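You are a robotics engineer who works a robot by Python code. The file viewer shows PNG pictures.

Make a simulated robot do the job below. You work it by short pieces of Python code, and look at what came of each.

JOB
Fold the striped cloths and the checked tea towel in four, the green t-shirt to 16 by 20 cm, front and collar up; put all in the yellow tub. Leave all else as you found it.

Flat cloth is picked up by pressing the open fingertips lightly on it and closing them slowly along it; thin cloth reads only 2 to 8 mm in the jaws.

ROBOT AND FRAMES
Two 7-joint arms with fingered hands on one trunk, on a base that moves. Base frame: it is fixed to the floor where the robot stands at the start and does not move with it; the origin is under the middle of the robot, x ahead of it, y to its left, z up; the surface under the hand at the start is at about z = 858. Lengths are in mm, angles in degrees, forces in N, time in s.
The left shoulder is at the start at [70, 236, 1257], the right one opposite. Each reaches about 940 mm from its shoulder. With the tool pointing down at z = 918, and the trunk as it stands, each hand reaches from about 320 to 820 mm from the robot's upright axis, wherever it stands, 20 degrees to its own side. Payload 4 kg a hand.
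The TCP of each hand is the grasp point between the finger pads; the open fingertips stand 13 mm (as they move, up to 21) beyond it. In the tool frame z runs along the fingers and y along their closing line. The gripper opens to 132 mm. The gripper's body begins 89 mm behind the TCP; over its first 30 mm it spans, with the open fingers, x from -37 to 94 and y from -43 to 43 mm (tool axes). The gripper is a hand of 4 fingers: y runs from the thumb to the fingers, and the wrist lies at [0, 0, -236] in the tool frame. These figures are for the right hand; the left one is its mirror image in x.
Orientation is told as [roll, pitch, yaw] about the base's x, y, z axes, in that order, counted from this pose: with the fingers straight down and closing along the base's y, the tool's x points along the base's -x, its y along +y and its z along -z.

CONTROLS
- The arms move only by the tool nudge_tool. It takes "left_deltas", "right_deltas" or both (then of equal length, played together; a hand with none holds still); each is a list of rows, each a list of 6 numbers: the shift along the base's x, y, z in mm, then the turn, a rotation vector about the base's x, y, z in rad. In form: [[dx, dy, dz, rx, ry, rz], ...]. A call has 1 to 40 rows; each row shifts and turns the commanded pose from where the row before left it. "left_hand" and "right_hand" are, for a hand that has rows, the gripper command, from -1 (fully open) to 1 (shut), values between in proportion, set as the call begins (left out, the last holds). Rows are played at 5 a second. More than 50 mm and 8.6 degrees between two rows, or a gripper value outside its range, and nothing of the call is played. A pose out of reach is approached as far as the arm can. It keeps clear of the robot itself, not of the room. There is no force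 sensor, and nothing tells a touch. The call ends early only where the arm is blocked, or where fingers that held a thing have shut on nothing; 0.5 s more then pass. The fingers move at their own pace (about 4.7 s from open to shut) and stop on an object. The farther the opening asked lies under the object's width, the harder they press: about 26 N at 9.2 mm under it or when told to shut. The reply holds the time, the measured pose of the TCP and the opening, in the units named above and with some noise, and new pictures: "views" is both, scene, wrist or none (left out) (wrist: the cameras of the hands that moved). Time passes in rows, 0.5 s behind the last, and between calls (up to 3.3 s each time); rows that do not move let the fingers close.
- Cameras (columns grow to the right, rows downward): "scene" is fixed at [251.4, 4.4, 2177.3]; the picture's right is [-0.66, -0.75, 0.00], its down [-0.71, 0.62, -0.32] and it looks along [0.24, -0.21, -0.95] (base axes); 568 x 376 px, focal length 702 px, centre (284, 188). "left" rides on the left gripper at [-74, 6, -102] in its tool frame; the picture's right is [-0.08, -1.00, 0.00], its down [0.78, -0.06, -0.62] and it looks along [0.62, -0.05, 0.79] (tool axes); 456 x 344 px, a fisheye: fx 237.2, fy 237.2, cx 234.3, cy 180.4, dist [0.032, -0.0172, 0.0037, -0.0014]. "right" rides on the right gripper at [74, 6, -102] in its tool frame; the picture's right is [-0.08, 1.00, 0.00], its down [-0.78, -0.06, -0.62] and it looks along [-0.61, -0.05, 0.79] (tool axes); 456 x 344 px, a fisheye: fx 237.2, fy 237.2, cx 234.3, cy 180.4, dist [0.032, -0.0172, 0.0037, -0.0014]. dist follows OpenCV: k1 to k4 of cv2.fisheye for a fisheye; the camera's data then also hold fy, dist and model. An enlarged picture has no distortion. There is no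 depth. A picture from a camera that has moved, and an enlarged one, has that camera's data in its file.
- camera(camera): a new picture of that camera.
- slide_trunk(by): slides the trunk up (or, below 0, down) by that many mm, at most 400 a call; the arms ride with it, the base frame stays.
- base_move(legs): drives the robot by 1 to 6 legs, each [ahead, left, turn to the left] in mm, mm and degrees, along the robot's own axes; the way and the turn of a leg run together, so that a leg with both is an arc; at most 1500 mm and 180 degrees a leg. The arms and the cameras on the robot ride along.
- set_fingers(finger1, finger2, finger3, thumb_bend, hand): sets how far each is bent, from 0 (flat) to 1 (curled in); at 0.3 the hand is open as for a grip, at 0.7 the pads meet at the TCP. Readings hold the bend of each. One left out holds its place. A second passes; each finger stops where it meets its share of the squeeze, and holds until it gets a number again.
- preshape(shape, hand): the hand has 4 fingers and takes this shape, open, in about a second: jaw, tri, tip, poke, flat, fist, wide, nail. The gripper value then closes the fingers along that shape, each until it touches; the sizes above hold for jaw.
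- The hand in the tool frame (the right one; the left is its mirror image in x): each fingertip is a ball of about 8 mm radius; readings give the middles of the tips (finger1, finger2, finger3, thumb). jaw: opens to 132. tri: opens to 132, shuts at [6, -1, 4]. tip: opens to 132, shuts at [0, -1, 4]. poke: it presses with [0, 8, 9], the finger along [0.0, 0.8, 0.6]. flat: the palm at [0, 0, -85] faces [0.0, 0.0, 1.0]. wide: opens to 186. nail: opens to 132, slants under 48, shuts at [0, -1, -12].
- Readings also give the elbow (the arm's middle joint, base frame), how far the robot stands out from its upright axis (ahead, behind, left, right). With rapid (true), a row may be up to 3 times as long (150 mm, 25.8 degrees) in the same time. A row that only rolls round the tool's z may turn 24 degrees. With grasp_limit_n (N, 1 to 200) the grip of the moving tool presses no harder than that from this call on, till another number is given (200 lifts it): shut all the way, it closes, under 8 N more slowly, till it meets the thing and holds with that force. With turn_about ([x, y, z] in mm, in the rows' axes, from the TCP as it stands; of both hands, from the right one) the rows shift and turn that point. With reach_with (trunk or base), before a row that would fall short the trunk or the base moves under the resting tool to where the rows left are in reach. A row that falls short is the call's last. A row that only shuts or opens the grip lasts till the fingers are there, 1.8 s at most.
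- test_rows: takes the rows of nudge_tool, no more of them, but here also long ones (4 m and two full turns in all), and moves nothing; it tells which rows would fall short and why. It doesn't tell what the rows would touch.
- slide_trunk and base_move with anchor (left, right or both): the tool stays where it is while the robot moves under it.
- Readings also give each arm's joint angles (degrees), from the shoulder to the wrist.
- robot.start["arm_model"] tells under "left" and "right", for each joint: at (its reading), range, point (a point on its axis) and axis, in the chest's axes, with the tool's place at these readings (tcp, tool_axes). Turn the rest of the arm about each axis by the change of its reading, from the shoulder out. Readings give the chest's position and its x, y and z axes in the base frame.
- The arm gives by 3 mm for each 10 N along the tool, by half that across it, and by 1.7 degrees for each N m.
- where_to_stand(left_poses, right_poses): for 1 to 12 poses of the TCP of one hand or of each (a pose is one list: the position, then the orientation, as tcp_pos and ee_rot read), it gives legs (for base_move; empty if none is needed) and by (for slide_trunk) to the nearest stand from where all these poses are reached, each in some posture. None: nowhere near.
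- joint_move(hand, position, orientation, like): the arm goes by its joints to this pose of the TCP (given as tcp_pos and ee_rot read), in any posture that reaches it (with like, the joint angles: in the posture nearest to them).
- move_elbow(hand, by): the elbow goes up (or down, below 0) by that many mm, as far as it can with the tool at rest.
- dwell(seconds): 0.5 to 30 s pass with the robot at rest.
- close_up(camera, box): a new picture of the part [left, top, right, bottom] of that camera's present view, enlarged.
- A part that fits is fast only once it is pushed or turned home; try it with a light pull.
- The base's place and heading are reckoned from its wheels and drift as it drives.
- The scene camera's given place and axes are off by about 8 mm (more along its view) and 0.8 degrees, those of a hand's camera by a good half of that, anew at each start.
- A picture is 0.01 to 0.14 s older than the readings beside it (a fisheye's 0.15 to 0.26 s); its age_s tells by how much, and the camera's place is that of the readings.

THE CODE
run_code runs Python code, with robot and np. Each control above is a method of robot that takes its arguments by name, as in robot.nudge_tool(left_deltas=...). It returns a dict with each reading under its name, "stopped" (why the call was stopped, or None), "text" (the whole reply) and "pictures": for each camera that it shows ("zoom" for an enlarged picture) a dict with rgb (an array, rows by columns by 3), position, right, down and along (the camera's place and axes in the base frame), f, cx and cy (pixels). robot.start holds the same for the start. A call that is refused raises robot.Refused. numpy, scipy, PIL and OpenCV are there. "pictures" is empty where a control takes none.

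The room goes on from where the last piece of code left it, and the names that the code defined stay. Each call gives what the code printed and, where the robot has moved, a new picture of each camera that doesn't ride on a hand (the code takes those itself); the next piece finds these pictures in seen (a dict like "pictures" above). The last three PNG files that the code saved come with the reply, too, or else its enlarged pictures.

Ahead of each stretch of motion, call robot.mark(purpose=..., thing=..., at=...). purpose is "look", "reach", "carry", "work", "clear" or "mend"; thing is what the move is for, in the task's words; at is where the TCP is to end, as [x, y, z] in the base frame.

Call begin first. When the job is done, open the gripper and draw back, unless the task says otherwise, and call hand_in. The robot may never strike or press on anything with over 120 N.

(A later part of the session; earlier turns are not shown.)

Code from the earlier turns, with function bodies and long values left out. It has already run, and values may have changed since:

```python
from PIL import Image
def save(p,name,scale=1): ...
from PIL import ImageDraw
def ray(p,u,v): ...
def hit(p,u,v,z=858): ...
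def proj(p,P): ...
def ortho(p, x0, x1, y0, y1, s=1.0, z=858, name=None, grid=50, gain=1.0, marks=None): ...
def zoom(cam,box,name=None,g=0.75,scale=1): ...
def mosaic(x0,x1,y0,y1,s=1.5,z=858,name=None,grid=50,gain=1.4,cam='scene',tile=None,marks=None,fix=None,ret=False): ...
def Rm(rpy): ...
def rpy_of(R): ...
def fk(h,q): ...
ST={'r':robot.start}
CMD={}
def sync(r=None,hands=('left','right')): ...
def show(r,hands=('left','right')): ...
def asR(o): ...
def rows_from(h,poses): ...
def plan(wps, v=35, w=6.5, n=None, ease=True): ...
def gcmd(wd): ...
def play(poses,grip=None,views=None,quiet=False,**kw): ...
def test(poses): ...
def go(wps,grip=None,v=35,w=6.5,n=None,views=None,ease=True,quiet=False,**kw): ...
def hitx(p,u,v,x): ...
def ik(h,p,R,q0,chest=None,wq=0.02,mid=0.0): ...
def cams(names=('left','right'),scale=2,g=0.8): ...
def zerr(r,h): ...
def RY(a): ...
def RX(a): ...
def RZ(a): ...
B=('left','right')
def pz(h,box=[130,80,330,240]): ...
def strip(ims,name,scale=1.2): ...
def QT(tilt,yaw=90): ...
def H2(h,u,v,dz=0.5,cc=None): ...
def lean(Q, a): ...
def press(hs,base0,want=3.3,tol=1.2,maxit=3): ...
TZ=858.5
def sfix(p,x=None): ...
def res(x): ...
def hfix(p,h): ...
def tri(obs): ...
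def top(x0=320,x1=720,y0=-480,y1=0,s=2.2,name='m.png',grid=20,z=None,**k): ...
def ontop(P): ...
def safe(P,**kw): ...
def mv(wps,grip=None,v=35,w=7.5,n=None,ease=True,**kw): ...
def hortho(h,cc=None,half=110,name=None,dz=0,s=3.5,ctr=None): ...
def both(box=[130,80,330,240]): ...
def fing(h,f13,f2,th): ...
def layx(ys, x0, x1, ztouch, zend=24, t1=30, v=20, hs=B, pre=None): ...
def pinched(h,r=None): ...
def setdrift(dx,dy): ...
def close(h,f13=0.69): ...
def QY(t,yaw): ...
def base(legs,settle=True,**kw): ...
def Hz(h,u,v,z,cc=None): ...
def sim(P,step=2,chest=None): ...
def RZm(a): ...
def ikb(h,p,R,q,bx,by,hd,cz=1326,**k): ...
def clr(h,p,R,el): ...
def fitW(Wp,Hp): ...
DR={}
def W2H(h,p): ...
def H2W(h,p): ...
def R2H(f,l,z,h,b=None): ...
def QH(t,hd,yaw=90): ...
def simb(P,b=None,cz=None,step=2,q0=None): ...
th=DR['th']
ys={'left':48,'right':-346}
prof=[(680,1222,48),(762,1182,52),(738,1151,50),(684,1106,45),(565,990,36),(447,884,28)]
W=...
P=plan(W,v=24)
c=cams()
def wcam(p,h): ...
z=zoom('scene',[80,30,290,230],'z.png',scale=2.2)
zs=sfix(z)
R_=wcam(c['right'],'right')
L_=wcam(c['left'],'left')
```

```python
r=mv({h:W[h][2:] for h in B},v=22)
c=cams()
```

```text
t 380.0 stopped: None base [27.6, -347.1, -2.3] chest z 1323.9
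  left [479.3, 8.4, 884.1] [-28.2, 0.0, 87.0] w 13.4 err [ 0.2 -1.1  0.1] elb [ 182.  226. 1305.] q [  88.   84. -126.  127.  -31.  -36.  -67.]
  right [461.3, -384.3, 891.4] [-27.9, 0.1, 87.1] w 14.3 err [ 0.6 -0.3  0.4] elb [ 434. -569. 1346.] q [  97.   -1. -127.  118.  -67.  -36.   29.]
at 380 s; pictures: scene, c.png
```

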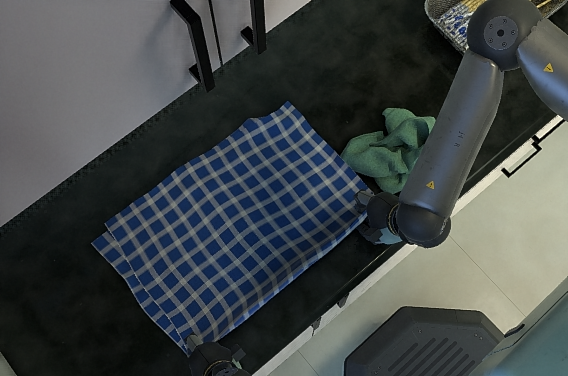

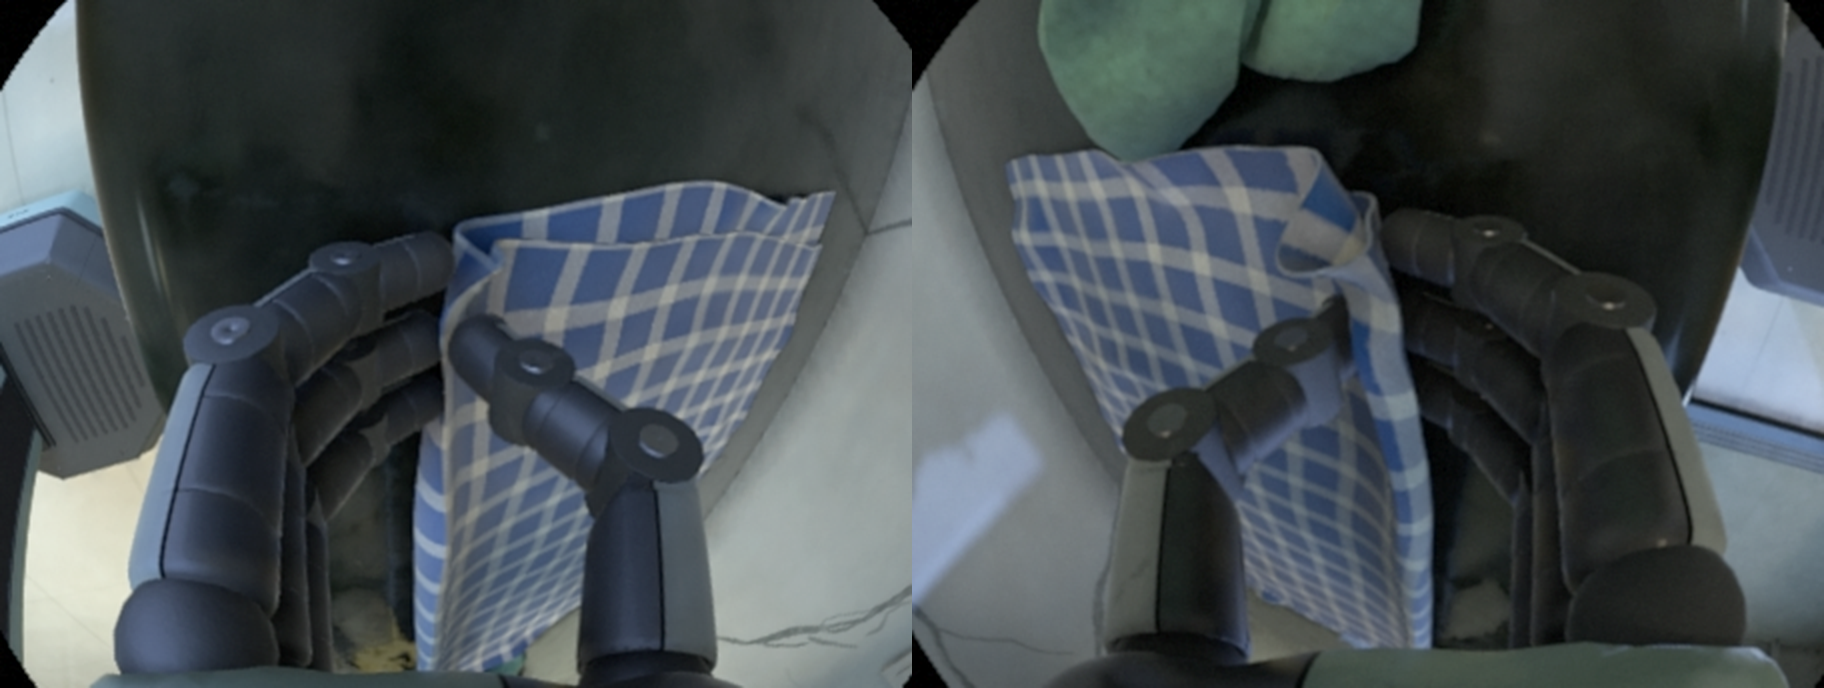

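```python
robot.mark(purpose="clear",thing="checked tea towel",at=[450,0,980])
r=robot.nudge_tool(left_deltas=[[0]*6]*2,right_deltas=[[0]*6]*2,left_hand=gcmd(34),right_hand=gcmd(34)); ST['r']=r
d={'left':-36,'right':-48}
r=mv({h:[(CMD[h][0]+[d[h]*.6,0,-1],QH(24,th)),(CMD[h][0]+[d[h],0,4],QH(20,th)),(CMD[h][0]+[d[h]-3,0,35],QH(16,th)),(CMD[h][0]+[-22,(-10 if h=='left' else 0),100],QH(8,th))] for h in B},v=22)
top(370,830,-440,140,2.4)
c=cams()
```

```text
t 384.1 stopped: None base [27.6, -347.1, -2.3] chest z 1323.9
  left [457.8, -1.2, 985.0] [-8.0, 0.0, 87.0] w 33.6 err [ 0.7 -0.7  1. ] elb [ 231.  212. 1339.] q [ 103.   76. -110.  128.  -77.   -9.  -40.]
  right [440.3, -383.8, 991.3] [-7.8, 0.0, 86.9] w 33.6 err [1.6 0.2 0.3] elb [ 418. -640. 1418.] q [ 108.   12. -112.  121.  -68.   -2.   18.]
at 384 s; pictures: scene, m.png, c.png
```

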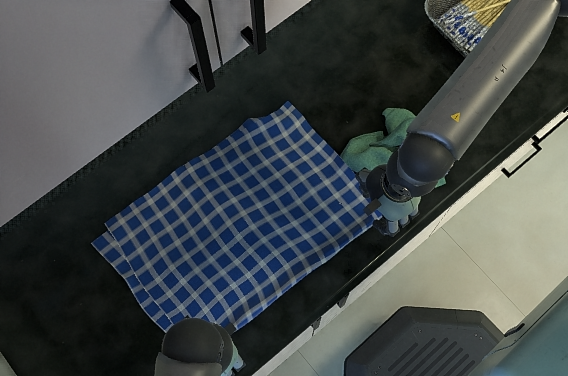

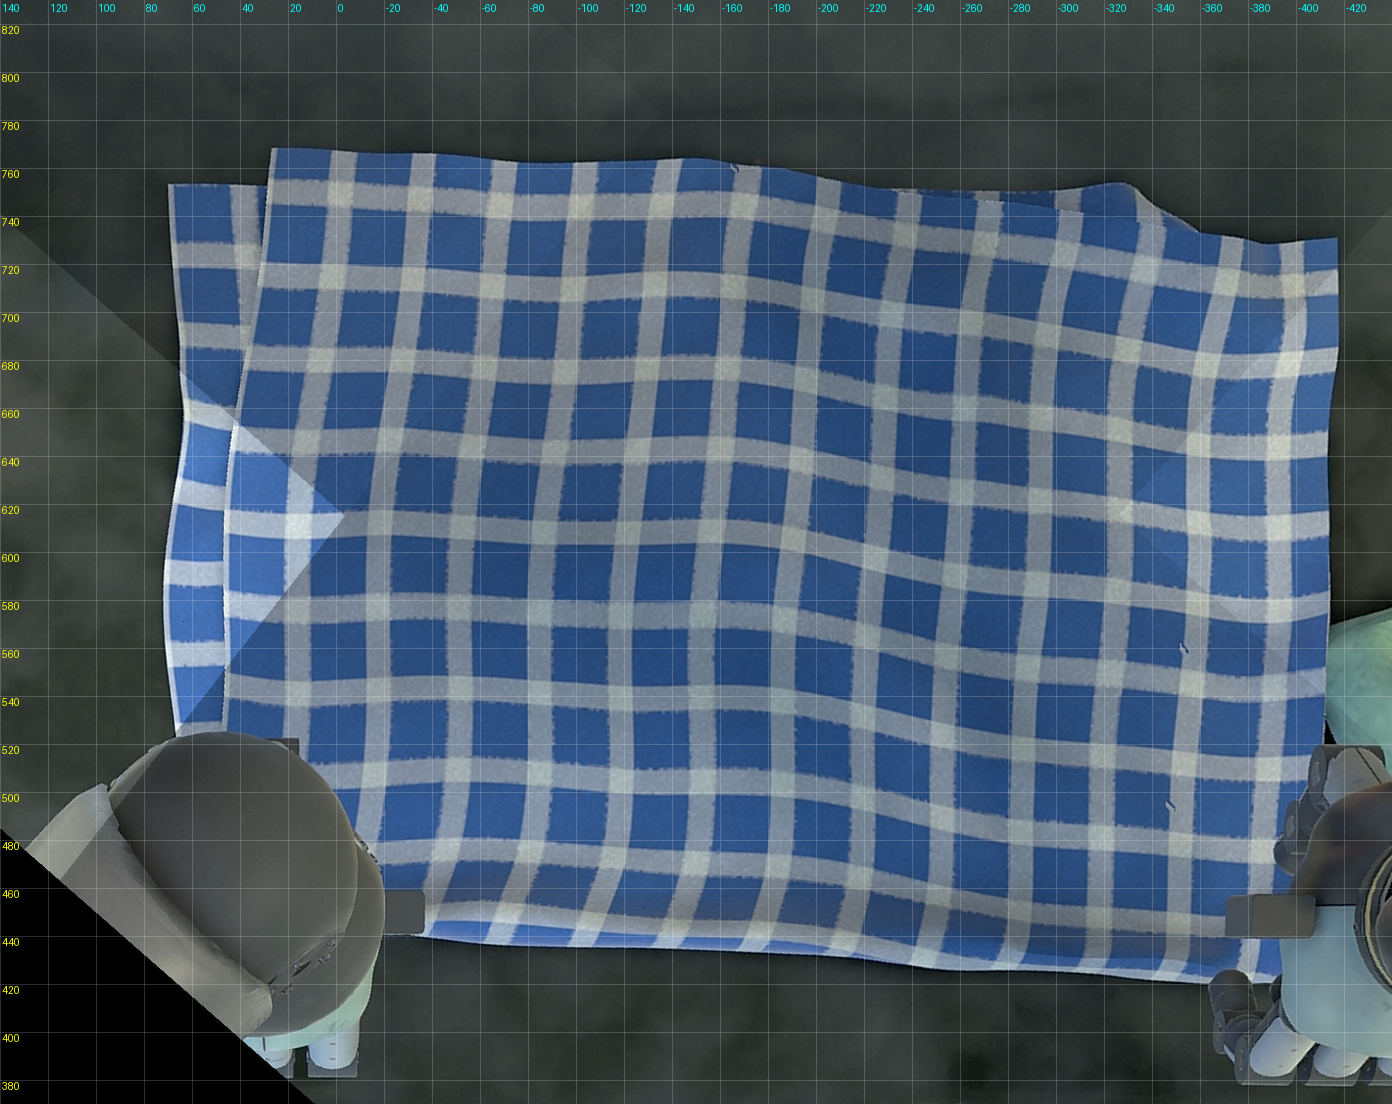

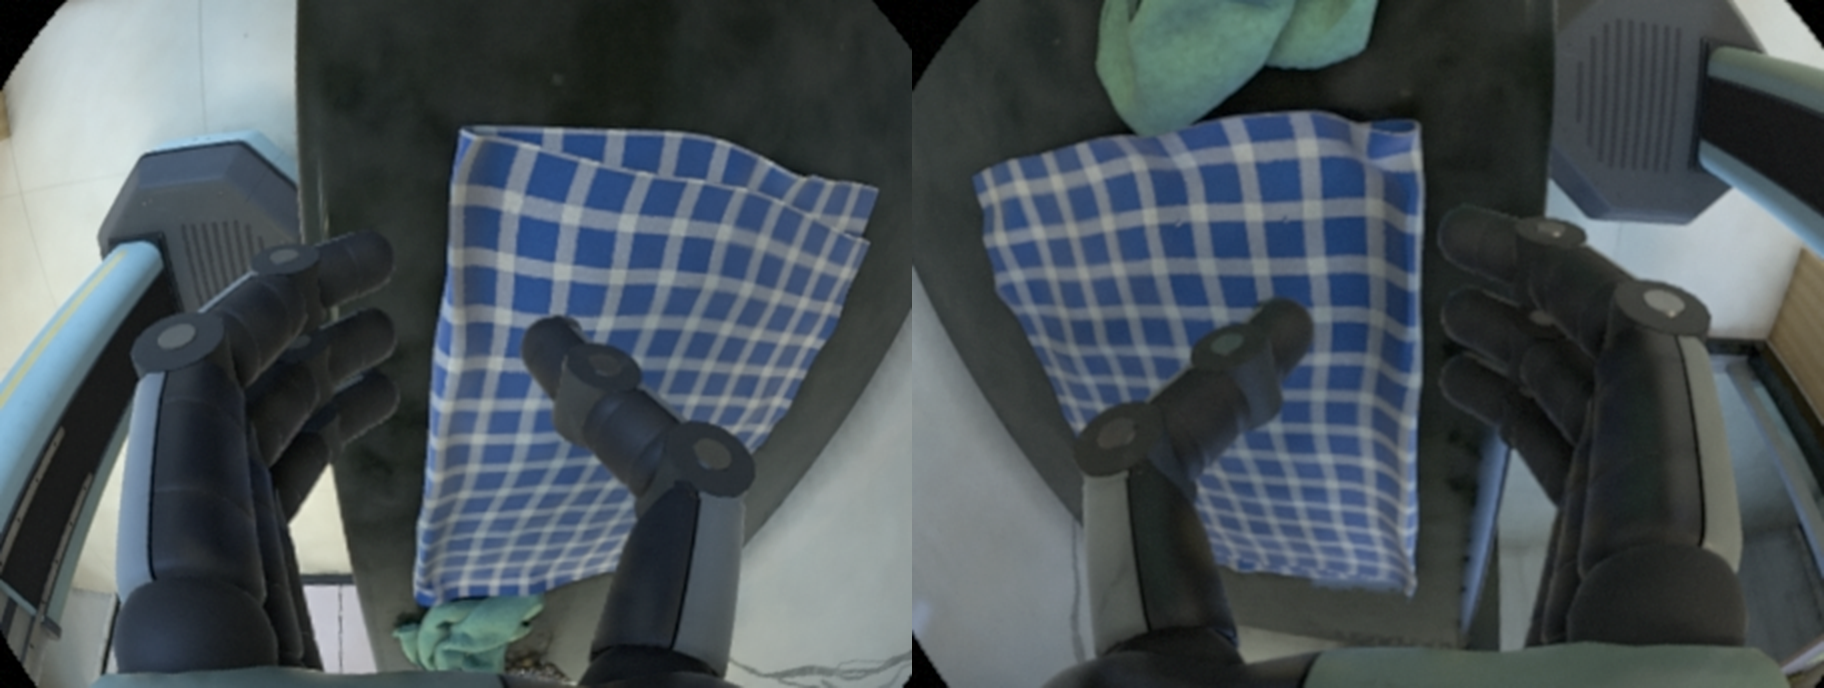

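```python
robot.mark(purpose="mend",thing="checked tea towel: square the top layer",at=[805,-60,875])
W={'left':[(W2H('left',[620,15,965]),QH(12,th)),(W2H('left',[776,-5,903]),QH(16,th))]}
P=plan(W,v=38); simb(P,step=3)
r=safe(P,grip={'left':14})
c=cams(('left',))
hortho('left',half=90,s=5,dz=1.5)
```

```text
left [536 -13 980] [ 101   65 -110  113  -72   -7  -44] 0.0 elbW [ 247  212 1345] wtopW [ 449   28 1305]
left [637 -30 967] [  97   52 -110   92  -67   -4  -50] 0.0 elbW [ 313  165 1343] wtopW [ 539   16 1290]
left [734 -47 939] [  92   37 -112   67  -60    2  -59] 0.0 elbW [ 373   96 1323] wtopW [ 624    4 1258]
left [805 -60 903] [  85   20 -117   34  -54   15  -66] 0.0 elbW [ 413    0 1282] wtopW [ 685   -5 1220]
t 387.6 stopped: None base [27.6, -347.1, -2.3] chest z 1323.8
  left [805.6, -61.2, 902.6] [-15.8, 0.1, 86.9] w 13.9 err [ 0.7 -0.8 -0.4] elb [ 442.  -25. 1287.] q [  86.   22. -115.   38.  -54.   12.  -66.]
at 388 s; pictures: scene, c.png, o_left.png
```

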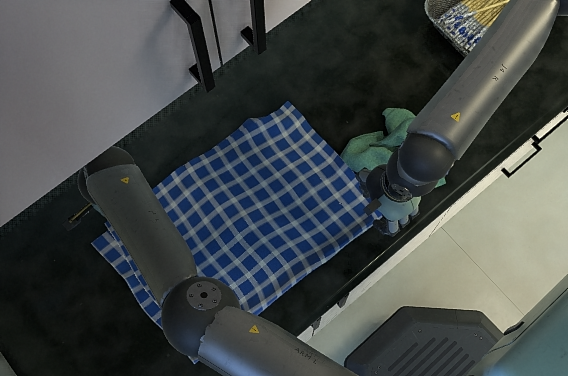

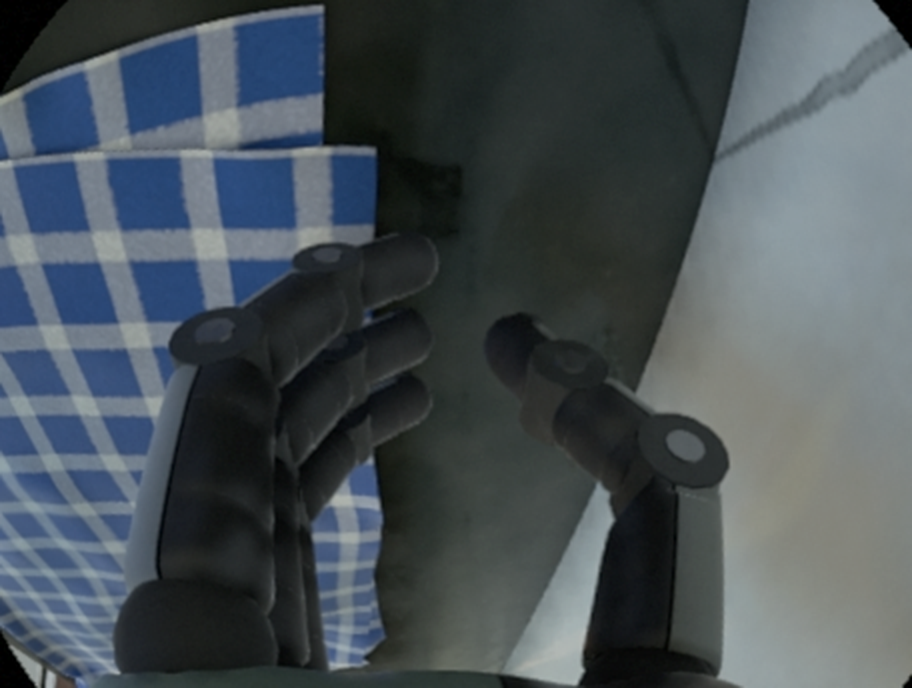

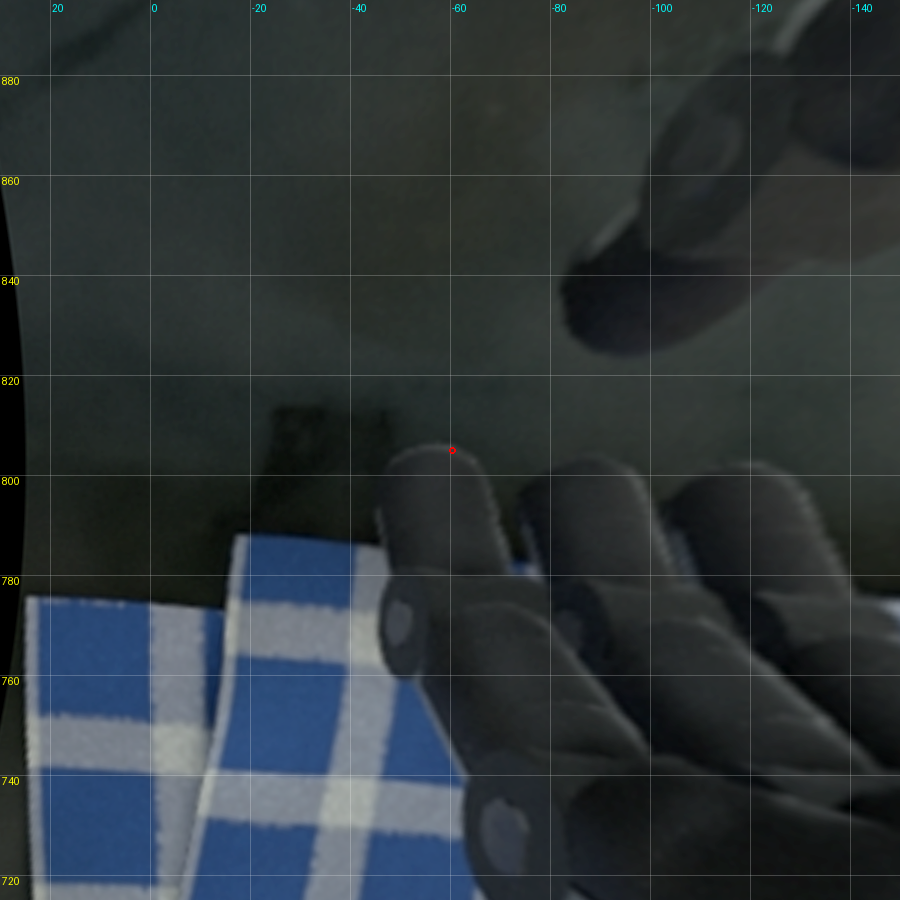

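```python
r=ST['r']; R=Rm(r['left_ee_rot']); t=np.array(r['left_tcp_pos'])
tips=np.array([t+R@np.array(f) for f in r['left_fingertips']]); print(np.round(tips,1))
z=zoom('left',[140,60,300,220])
im=Image.fromarray((255*(z['rgb']/255.)**0.6).astype(np.uint8)).resize((z['rgb'].shape[1]*2,z['rgb'].shape[0]*2),Image.LANCZOS); d=ImageDraw.Draw(im)
for T in tips:
    uv=proj(z,T)*2; rad=z['f']*8/np.dot(T-z['position'],z['along'])*2
    d.ellipse([uv[0]-rad,uv[1]-rad,uv[0]+rad,uv[1]+rad],outline=(255,0,0))
im.save('z.png')
```

```text
[[794.6 -37.7 892.2]
 [792.3 -60.6 893.2]
 [790.8 -82.9 893.1]
 [821.5 -61.9 904.1]]
at 388 s; pictures: z.png
```

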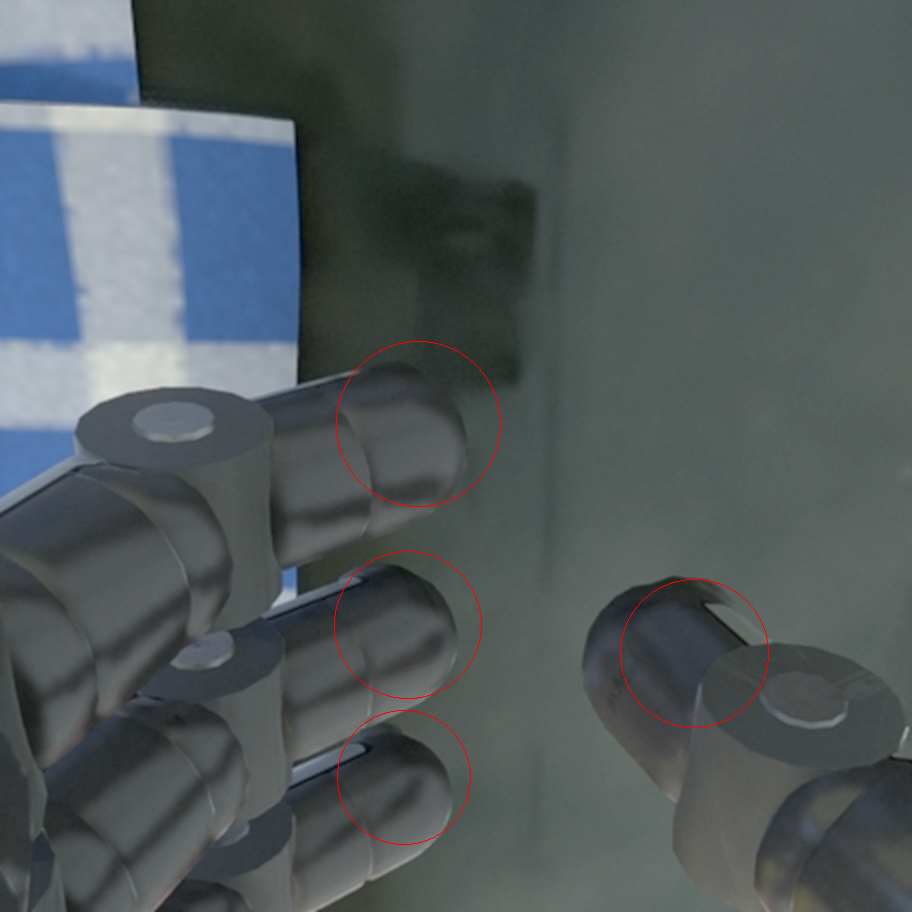

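```python
Q=QH(16,-4.5)
r=mv({'left':[([795,-50,890],Q),([795,-50,873.2],Q)]},v=14)
press(['left'],{'left':-0.4},want=2.4,tol=0.9)
c=cams(('left',)); Image.open('c.png').save('c0.png')
p0=CMD['left'][0].copy()
r=mv({'left':[(p0+[2.5,22,0],None)]},n=4)
c=cams(('left',))
```

```text
t 389.1 stopped: None base [27.6, -347.1, -2.3] chest z 1324.1
  left [795.9, -50.7, 875.0] [-16.2, -0.2, 85.6] w 14.3 err [ 0.9 -0.7  1.8] elb [ 437.  -13. 1273.] q [  83.   24. -115.   40.  -51.   10.  -68.]
t 390.4 stopped: None base [27.6, -347.2, -2.3] chest z 1324.1
  left [798.7, -29.4, 875.2] [-16.1, -0.1, 85.5] w 14.5 err [ 1.2 -1.4  2. ] elb [ 436.  -12. 1271.] q [  83.   24. -116.   36.  -51.   13.  -70.]
at 390 s; pictures: scene, c0.png, c.png
```

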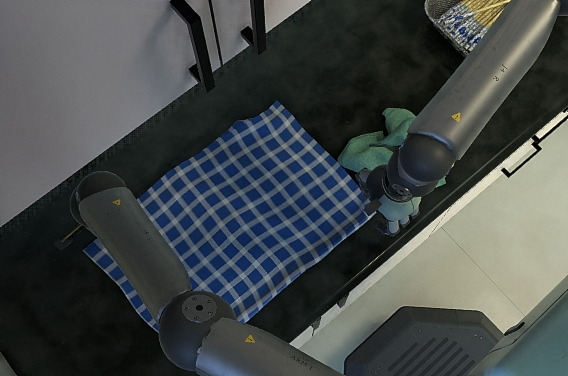

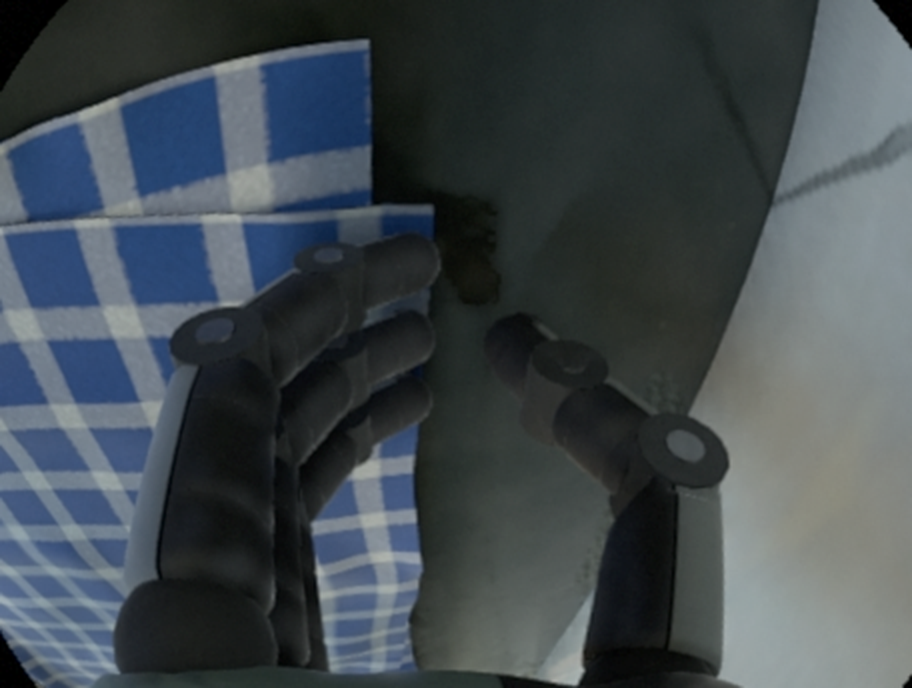

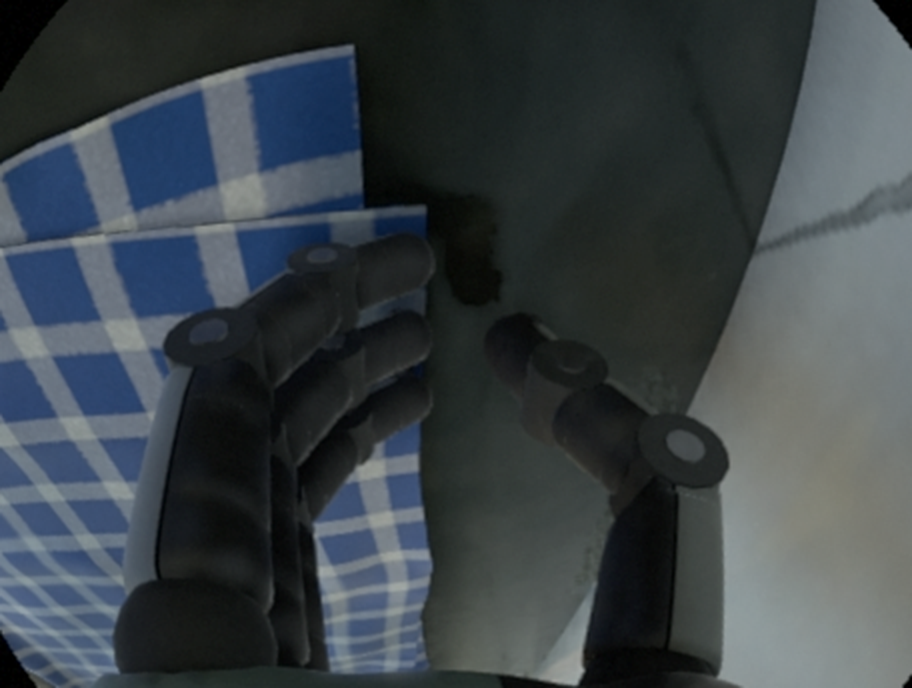

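```python
top(620,820,-440,-120,4,'m.png')
```

```text
at 390 s; pictures: m.png
```

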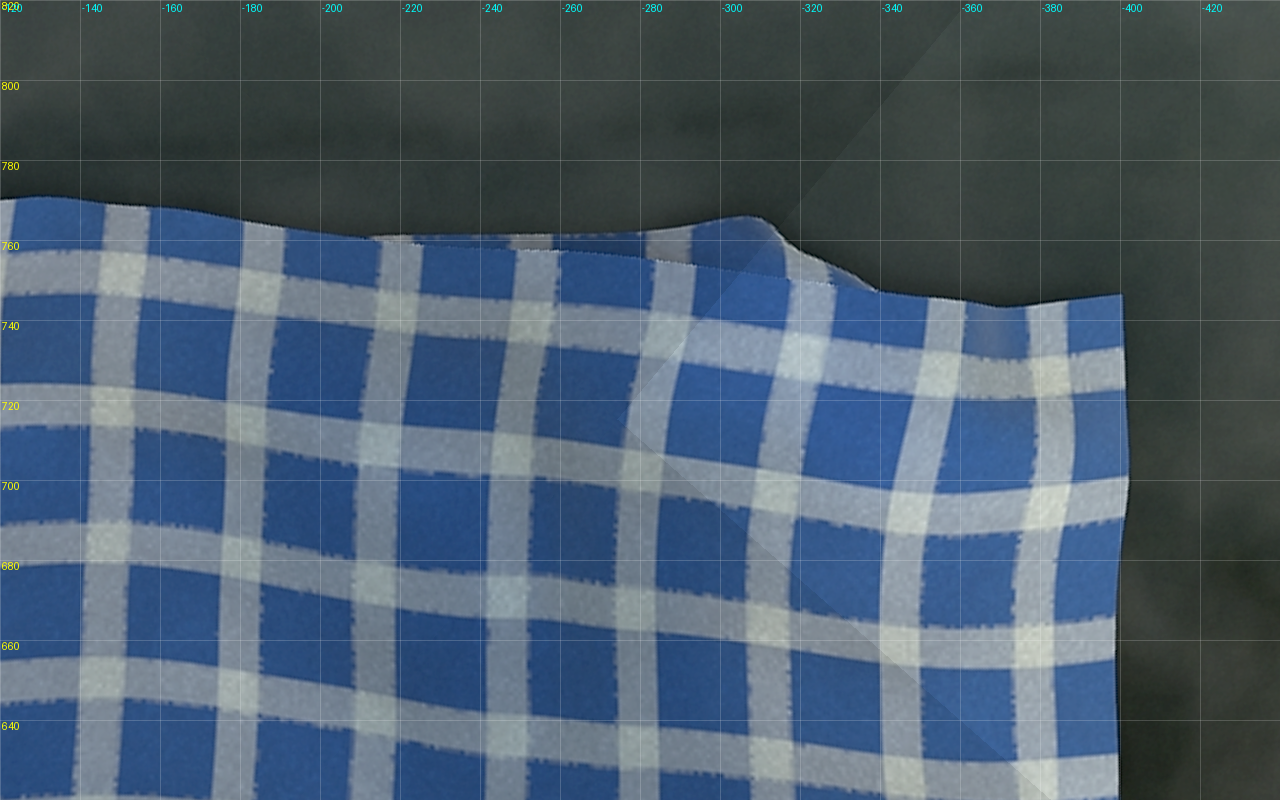

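```python
def Q0(t,yaw,ln=0): return lean(RZm(DR['th'])@RY(-t)@Rm([0,0,yaw]),ln)
for by in (-347,-290,-250):
    print(by)
    for h,pp in (('left',(705,-160)),('right',(472,-174))):
        q=ST['r'][h+'_joint angles']
        for yaw in (60,30,3):
            q,e,el=ikb(h,W2H(h,[pp[0],pp[1],873]),Q0(0,yaw),q,27.6,by,-2.3,1324)
        print('  ',h,np.round(q),round(e,1),H2W(h,el))
W={'left':[(CMD['left'][0]+[0,0,22],None),(W2H('left',[740,-80,935]),Q0(8,50)),(W2H('left',[705,-160,925]),Q0(0,3,1.3))],
   'right':[(W2H('right',[432,-335,980]),Q0(6,80)),(W2H('right',[450,-260,960]),Q0(3,45)),(W2H('right',[472,-174,925]),Q0(0,3,1.3))]}
P=plan(W,v=30,w=8); test(P); simb(P,step=4)
```

```text
-347
   left [  90.    0. -147.   41.  -45.   40. -120.] 0.0 [ 428.  -104.5 1301. ]
   right [  82.  -16. -106.   64.  -74.   -0.   79.] 0.0 [ 403.6 -435.9 1265.9]
-290
   left [  86.   -8. -147.   28.  -50.   44. -122.] 0.0 [ 416.3  -99.2 1272.8]
   right [  83.   -6. -106.   77.  -73.   -3.   81.] 0.0 [ 419.  -437.7 1270.7]
-250
   left [  83.  -14. -147.   21.  -53.   45. -123.] 6.4 [ 403.8  -91.  1256. ]
   right [  84.    1. -107.   84.  -72.   -4.   81.] 0.0 [ 423.2 -436.9 1275.5]
every row is in reach
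left [790 -55 917] [  89   21 -121   38  -55   19  -80] 0.0 elbW [ 412   10 1300] wtopW [ 686    4 1238]
left [ 759 -147  935] [  94   13 -128   45  -58   24  -98] 0.0 elbW [ 424  -36 1328] wtopW [ 695  -92 1262]
left [ 734 -200  930] [  96    4 -138   45  -56   35 -119] 0.0 elbW [ 428  -83 1335] wtopW [ 704 -150 1259]
left [ 726 -212  925] [  96    2 -141   44  -54   38 -125] 0.0 elbW [ 428  -97 1334] wtopW [ 705 -167 1254]
right [ 455 -347  980] [ 103    7 -110  110  -69    2   36] 0.0 elbW [ 424 -570 1388] wtopW [ 411 -307 1301]
right [ 472 -286  963] [  98   -2 -108   95  -71    4   58] 0.0 elbW [ 426 -516 1356] wtopW [ 438 -247 1285]
right [ 489 -230  940] [  92  -11 -106   78  -73    5   78] 0.0 elbW [ 417 -464 1321] wtopW [ 464 -196 1263]
right [ 495 -214  932] [  90  -14 -106   72  -73    5   84] 0.0 elbW [ 412 -448 1310] wtopW [ 472 -181 1254]
at 390 s; pictures: scene
```

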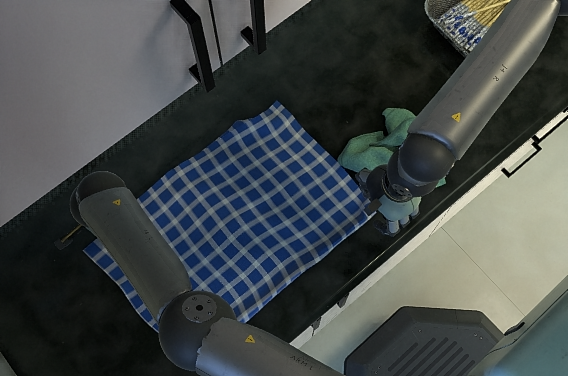

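```python
W2={'left':W['left']+[(W2H('left',[705,-160,873]),Q0(0,3,1.3)),(W2H('left',[690,-158,960]),Q0(4,5)),(W2H('left',[655,-140,1065]),Q0(10,15)),(W2H('left',[590,-105,1125]),Q0(14,50)),(W2H('left',[510,-115,1170]),Q0(22,90))],
    'right':W['right']+[(W2H('right',[472,-174,873]),Q0(0,3,1.3)),(W2H('right',[458,-178,960]),Q0(4,5)),(W2H('right',[431,-200,1065]),Q0(10,15)),(W2H('right',[441,-283,1125]),Q0(14,50)),(W2H('right',[510,-347,1170]),Q0(22,90))]}
P=plan(W2,v=45,w=8.3); print(len(P['left']))
t=robot.test_rows(**{h+'_deltas':rows_from(h,P[h][:40]) for h in B}); print(t['text'])
qq=simb({h:P[h][14:] for h in B},step=2,q0={'left':[96,2,-141,44,-54,38,-125],'right':[90,-14,-106,72,-73,5,84]})
```

```text
30
every row is in reach
left fingertips at the last pose, as now bent (base frame): [[523.0, -133.0, 1159.0], [522.0, -156.0, 1159.0], [522.0, -179.0, 1160.0], [550.0, -158.0, 1173.0]]
right fingertips at the last pose, as now bent (base frame): [[502.0, -410.0, 1163.0], [504.0, -387.0, 1163.0], [505.0, -364.0, 1163.0], [551.0, -390.0, 1184.0]]
left [ 718 -210  924] [  98    7 -137   55  -52   29 -121] 0.0 elbW [ 426  -66 1351] wtopW [ 681 -161 1253]
left [ 696 -201 1017] [ 111   17 -131   75  -57   22 -111] 0.0 elbW [ 403   -9 1425] wtopW [ 635 -150 1344]
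left [ 669 -184 1076] [ 119   25 -127   89  -61   17  -99] 0.0 elbW [ 372   36 1463] wtopW [ 586 -134 1400]
left [ 642 -162 1105] [ 123   33 -124   98  -65   14  -83] 0.0 elbW [ 346   75 1474] wtopW [ 548 -113 1427]
left [ 613 -151 1125] [ 126   38 -122  106  -68   12  -65] 0.0 elbW [ 323  101 1480] wtopW [ 509 -104 1445]
left [ 584 -151 1145] [ 129   42 -119  115  -70    9  -45] 0.0 elbW [ 301  123 1484] wtopW [ 463 -103 1460]
left [ 553 -153 1162] [ 132   46 -116  123  -73    7  -24] 0.0 elbW [ 283  137 1488] wtopW [ 415 -107 1471]
left [ 534 -157 1170] [ 133   46 -114  129  -74    6  -11] 0.0 elbW [ 275  141 1493] wtopW [ 386 -115 1476]
right [ 487 -215  931] [  91  -14 -106   76  -74    2   86] 0.0 elbW [ 412 -448 1313] wtopW [ 449 -178 1253]
right [ 464 -224 1024] [100 -11 -99  89 -81   4  91] 0.0 elbW [ 412 -464 1373] wtopW [ 402 -185 1344]
right [ 452 -245 1083] [107  -7 -94  99 -84   6  87] 0.0 elbW [ 408 -485 1418] wtopW [ 371 -206 1400]
right [ 454 -283 1112] [112  -1 -94 107 -84   8  73] 0.0 elbW [ 405 -522 1445] wtopW [ 365 -243 1427]
right [ 458 -321 1132] [115   6 -93 113 -84   9  58] 0.0 elbW [ 400 -562 1464] wtopW [ 361 -283 1445]
right [ 473 -350 1152] [118  10 -94 116 -84   9  42] 0.0 elbW [ 390 -588 1481] wtopW [ 360 -307 1460]
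right [ 501 -375 1169] [121  14 -96 116 -83   8  22] 0.0 elbW [ 382 -613 1491] wtopW [ 373 -332 1471]
right [ 524 -388 1177] [121  16 -98 115 -82   6   9] 0.0 elbW [ 377 -627 1493] wtopW [ 386 -347 1476]
at 390 s; pictures: scene
```

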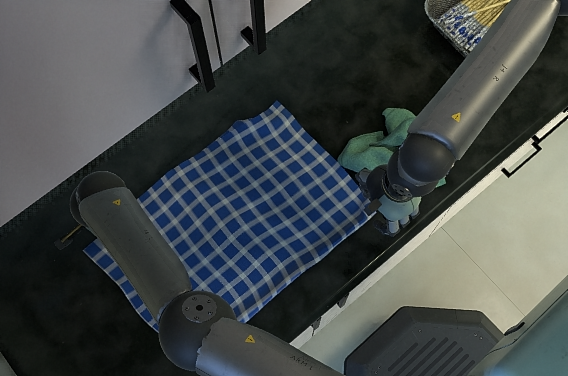

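```python
def segs(h,q,b,cz=1324):
    t,R,pts,ax=fk(h,q); Z=RZm(b[2]); o=np.array([b[0],b[1],0.])
    Pts=np.array([pts[1],pts[3],pts[4],pts[5],pts[6],t])+[2,0,cz]
    return Pts@Z.T+o
def mind(A,Bp):
    s=np.linspace(0,1,15)[:,None]
    a=np.vstack([A[i]*(1-s)+A[i+1]*s for i in range(len(A)-1)]); b=np.vstack([Bp[i]*(1-s)+Bp[i+1]*s for i in range(len(Bp)-1)])
    return round(np.linalg.norm(a[:,None]-b[None],axis=2).min())
print(np.round(segs('right',[90,-14,-106,72,-73,5,84],[27.6,-347,-2.3])))
for b in ([27.6,-347,-2.3],[35,-250,-15],[38,-200,-18],[40,-150,-22],[40,-100,-27]):
    print(b)
    qs={'left':[96,20,-125,70,-60,20,-100],'right':[90,-5,-110,90,-73,5,70]}
    for k in (3,5):
        S={}
        for h in B:
            qs[h],e,el=ikb(h,W2[h][k][0],W2[h][k][1],qs[h],*b,1324); S[h]=segs(h,qs[h],b)
            print('  ',h,np.round(qs[h]).astype(int),round(e,1),H2W(h,el).astype(int))
        print('   min',mind(S['left'],S['right']))
```

```text
[[  86. -583. 1325.]
 [ 420. -483. 1317.]
 [ 485. -218. 1246.]
 [ 492. -216. 1168.]
 [ 492. -215. 1113.]
 [ 493. -210.  932.]]
[27.6, -347, -2.3]
   left [  90   -1 -147   39  -47   40 -122] 0.0 [ 427 -111 1297]
   right [  85  -15 -110   67  -69    3   81] 0.0 [ 407 -440 1278]
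   min 81
   left [ 120   21 -135   87  -54   21 -101] 0.0 [ 376   13 1474]
   right [106  -8 -95  97 -84   5  91] 0.0 [ 409 -478 1407]
   min 172
[35, -250, -15]
   left [  93   13 -134   55  -54   25 -116] 0.0 [ 481  -32 1318]
   right [  86  -15 -111   73  -68    2   74] 0.0 [ 376 -428 1283]
   min 141
   left [ 118   32 -125   95  -65   12  -92] 0.0 [ 441   82 1454]
   right [106  -6 -94 104 -81   5  83] 0.0 [ 368 -479 1413]
   min 206
[38, -200, -18]
   left [  92   12 -133   54  -55   25 -112] 0.0 [ 490  -16 1315]
   right [  87  -11 -111   78  -68    2   71] 0.0 [ 368 -423 1287]
   min 147
   left [ 117   29 -124   95  -67   12  -87] 0.0 [ 461   96 1453]
   right [107  -1 -95 109 -80   5  80] 0.0 [ 350 -478 1417]
   min 209
[40, -150, -22]
   left [  91   11 -133   53  -56   25 -109] 0.0 [ 500   -2 1312]
   right [  87   -8 -112   80  -67    2   67] 0.0 [ 348 -412 1291]
   min 155
   left [ 116   28 -123   94  -68   12  -83] 0.0 [ 481  107 1450]
   right [108   3 -97 111 -78   5  74] 0.0 [ 321 -473 1422]
   min 211
[40, -100, -27]
   left [  91   12 -132   52  -57   25 -106] 0.0 [ 508    9 1309]
   right [  88   -8 -113   79  -66    3   61] 0.0 [ 320 -393 1295]
   min 161
   left [ 116   28 -122   92  -69   12  -79] 0.0 [ 499  115 1448]
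   right [109   5 -99 110 -75   5  67] 0.0 [ 281 -461 1426]
   min 212
at 390 s; pictures: none, as the robot has not moved
```

```python
robot.mark(purpose="reach",thing="checked tea towel, ends of the second fold line",at=[726,-212,873])
hd=-2.3
Ql=lean(RZm(hd)@Rm([0,0,17]),1.3)
W={'left':[(CMD['left'][0]+[0,0,22],None),([745,-80,940],QH(8,hd,55)),(R2H(654,220,940,'left'),Ql)],
   'right':[([445,-370,985],QH(6,hd,80)),([455,-300,965],QH(3,hd,50)),(R2H(436,135,940,'right'),Ql)]}
r=mv(W,grip={'left':70,'right':70},v=30,w=8)
r=base([[-8,121,-14.7]])
c=cams()
ortho(c['left'],560,860,-480,80,2.6,z=TZ+3,name='o1.png',grid=20,gain=1.3,marks=[CMD['left'][0]])
ortho(c['right'],400,660,-480,80,2.6,z=TZ+10,name='o2.png',grid=20,gain=1.3,marks=[CMD['right'][0]])
```

```text
t 393.9 stopped: None base [27.6, -347.1, -2.3] chest z 1325.3
  left [690.6, -153.5, 940.0] [1.4, -0.1, 14.7] w 69.1 err [0.7 0.1 0. ] elb [ 446.  -40. 1359.] q [  99.   19. -126.   64.  -64.   21. -116.]
  right [469.9, -229.9, 947.4] [1.2, 0.1, 14.9] w 69.7 err [ 1.2 -0.1  0.4] elb [ 425. -505. 1349.] q [  96.  -11. -108.   84.  -70.    8.   78.]
t 395.7 stopped: None base [41.0, -227.8, -16.6] chest z 1325.4
  left [732.4, -204.9, 939.4] [1.3, 0.0, 0.2] w 69.1 err [0. 0. 0.] elb [ 523.  -34. 1359.] q [  99.   19. -126.   64.  -64.   21. -116.]
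  right [499.5, -223.8, 947.1] [1.1, 0.1, 0.5] w 69.7 err [0. 0. 0.] elb [ 387. -480. 1349.] q [  96.  -11. -108.   84.  -70.    8.   78.]
at 396 s; pictures: scene, c.png, o1.png, o2.png
```

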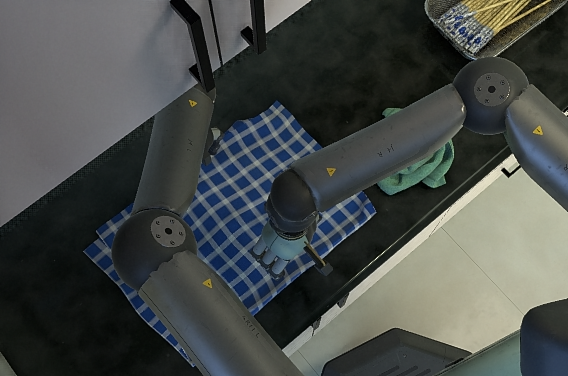

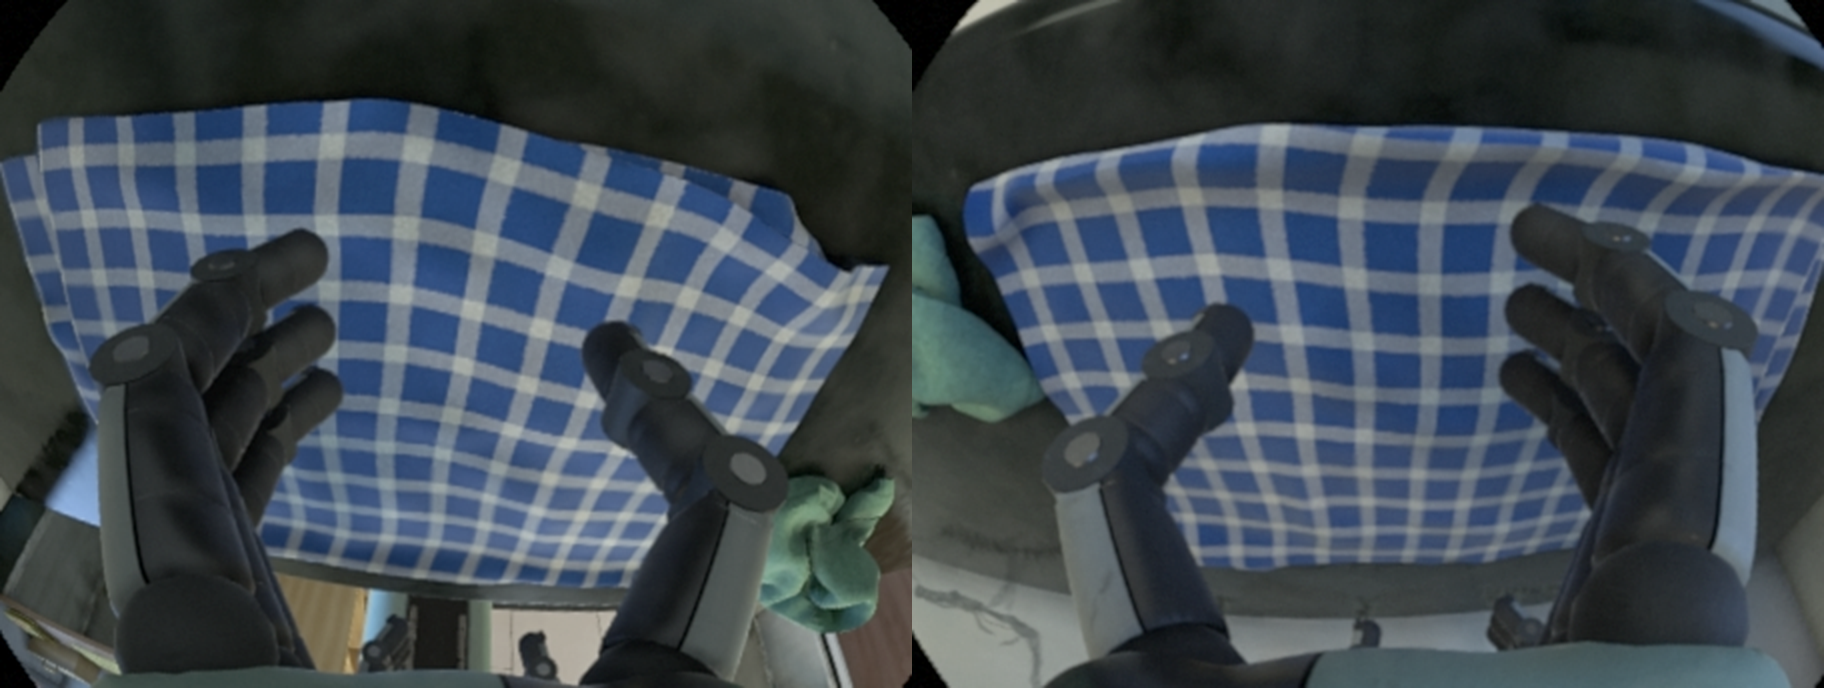

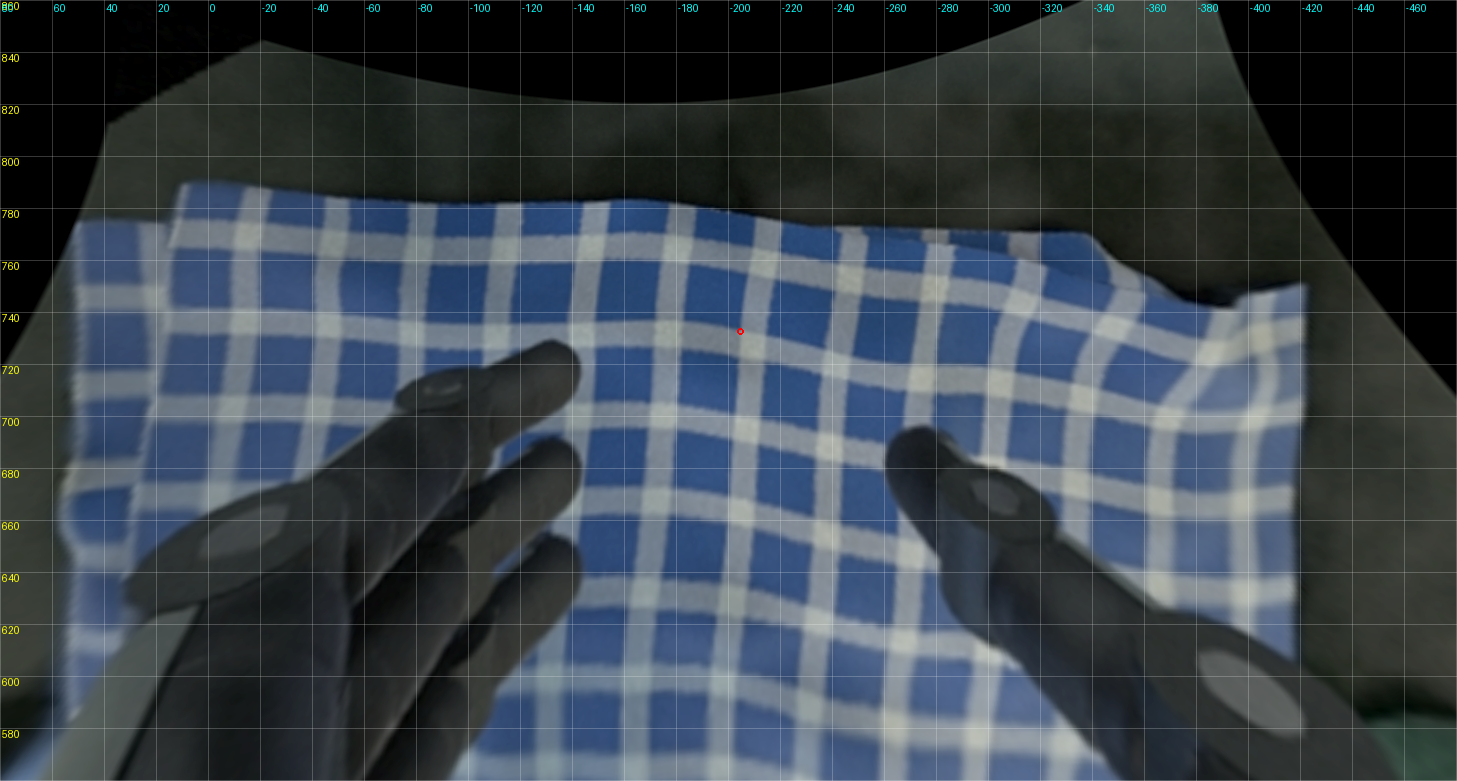

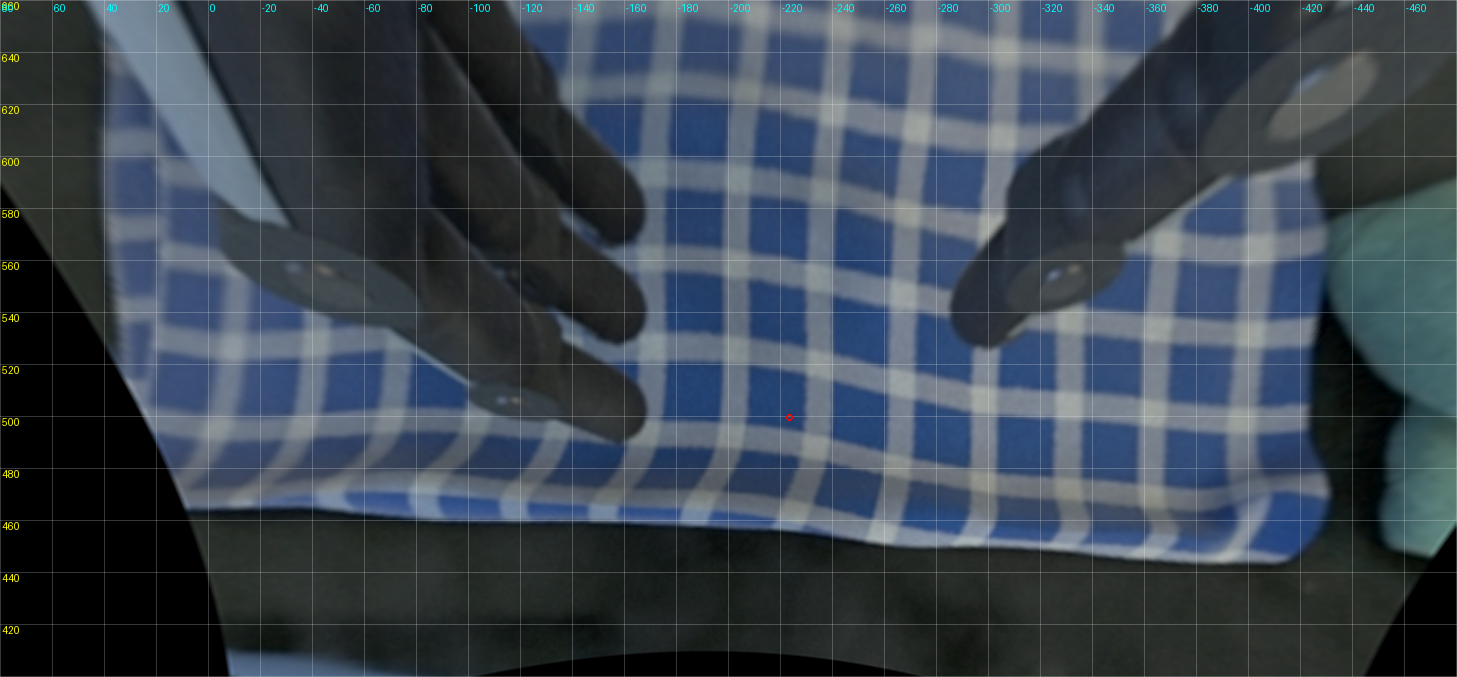

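```python
Q=lean(Rm([0,0,0]),1.3)
r=mv({'left':[([722,-189,895],Q)],'right':[([500,-193,902],Q)]},v=20)
b0={h:zerr(r,h) for h in B}
e={h:np.array(r[h+'_tcp_pos'])-CMD[h][0] for h in B}
r=mv({'left':[(np.array([722,-189,870.3])-e['left'],Q)],'right':[(np.array([500,-193,875.8])-e['right'],Q)]},v=12)
press(B,b0,want=2.9,tol=1.0)
for h in B: print(h,ST['r'][h+'_fingertips'])
c=cams()
```

```text
t 397.2 stopped: None base [41.0, -227.7, -16.6] chest z 1325.4
  left [721.3, -190.4, 895.3] [1.4, 0.0, 0.2] w 69.1 err [-0.7 -1.4  0.3] elb [ 525.  -22. 1335.] q [  95.   21. -127.   66.  -61.   17. -116.]
  right [499.6, -193.9, 902.3] [1.5, 0.0, -0.1] w 69.7 err [-0.4 -0.9  0.3] elb [ 387. -445. 1316.] q [  90.  -17. -112.   76.  -68.    5.   77.]
t 398.3 stopped: None base [41.0, -227.7, -16.6] chest z 1325.7
  left [721.8, -189.5, 872.6] [1.1, -0.2, 0.2] w 69.3 err [-0.9 -1.9  2.6] elb [ 525.  -23. 1313.] q [  91.   21. -124.   62.  -61.   15. -118.]
  right [500.0, -192.7, 878.2] [1.2, -0.1, -0.2] w 69.9 err [-0.4 -0.6  2.7] elb [ 385. -438. 1300.] q [  88.  -18. -114.   73.  -66.    4.   75.]
left [[-23.1, 42.4, 5.1], [0.5, 42.4, 4.9], [23.1, 41.6, 5.4], [-0.3, -44.9, 3.4]]
right [[23.2, 43.2, 6.7], [0.1, 43.2, 4.1], [-23.4, 42.2, 5.1], [0.3, -44.5, 4.5]]
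at 398 s; pictures: scene, c.png
```

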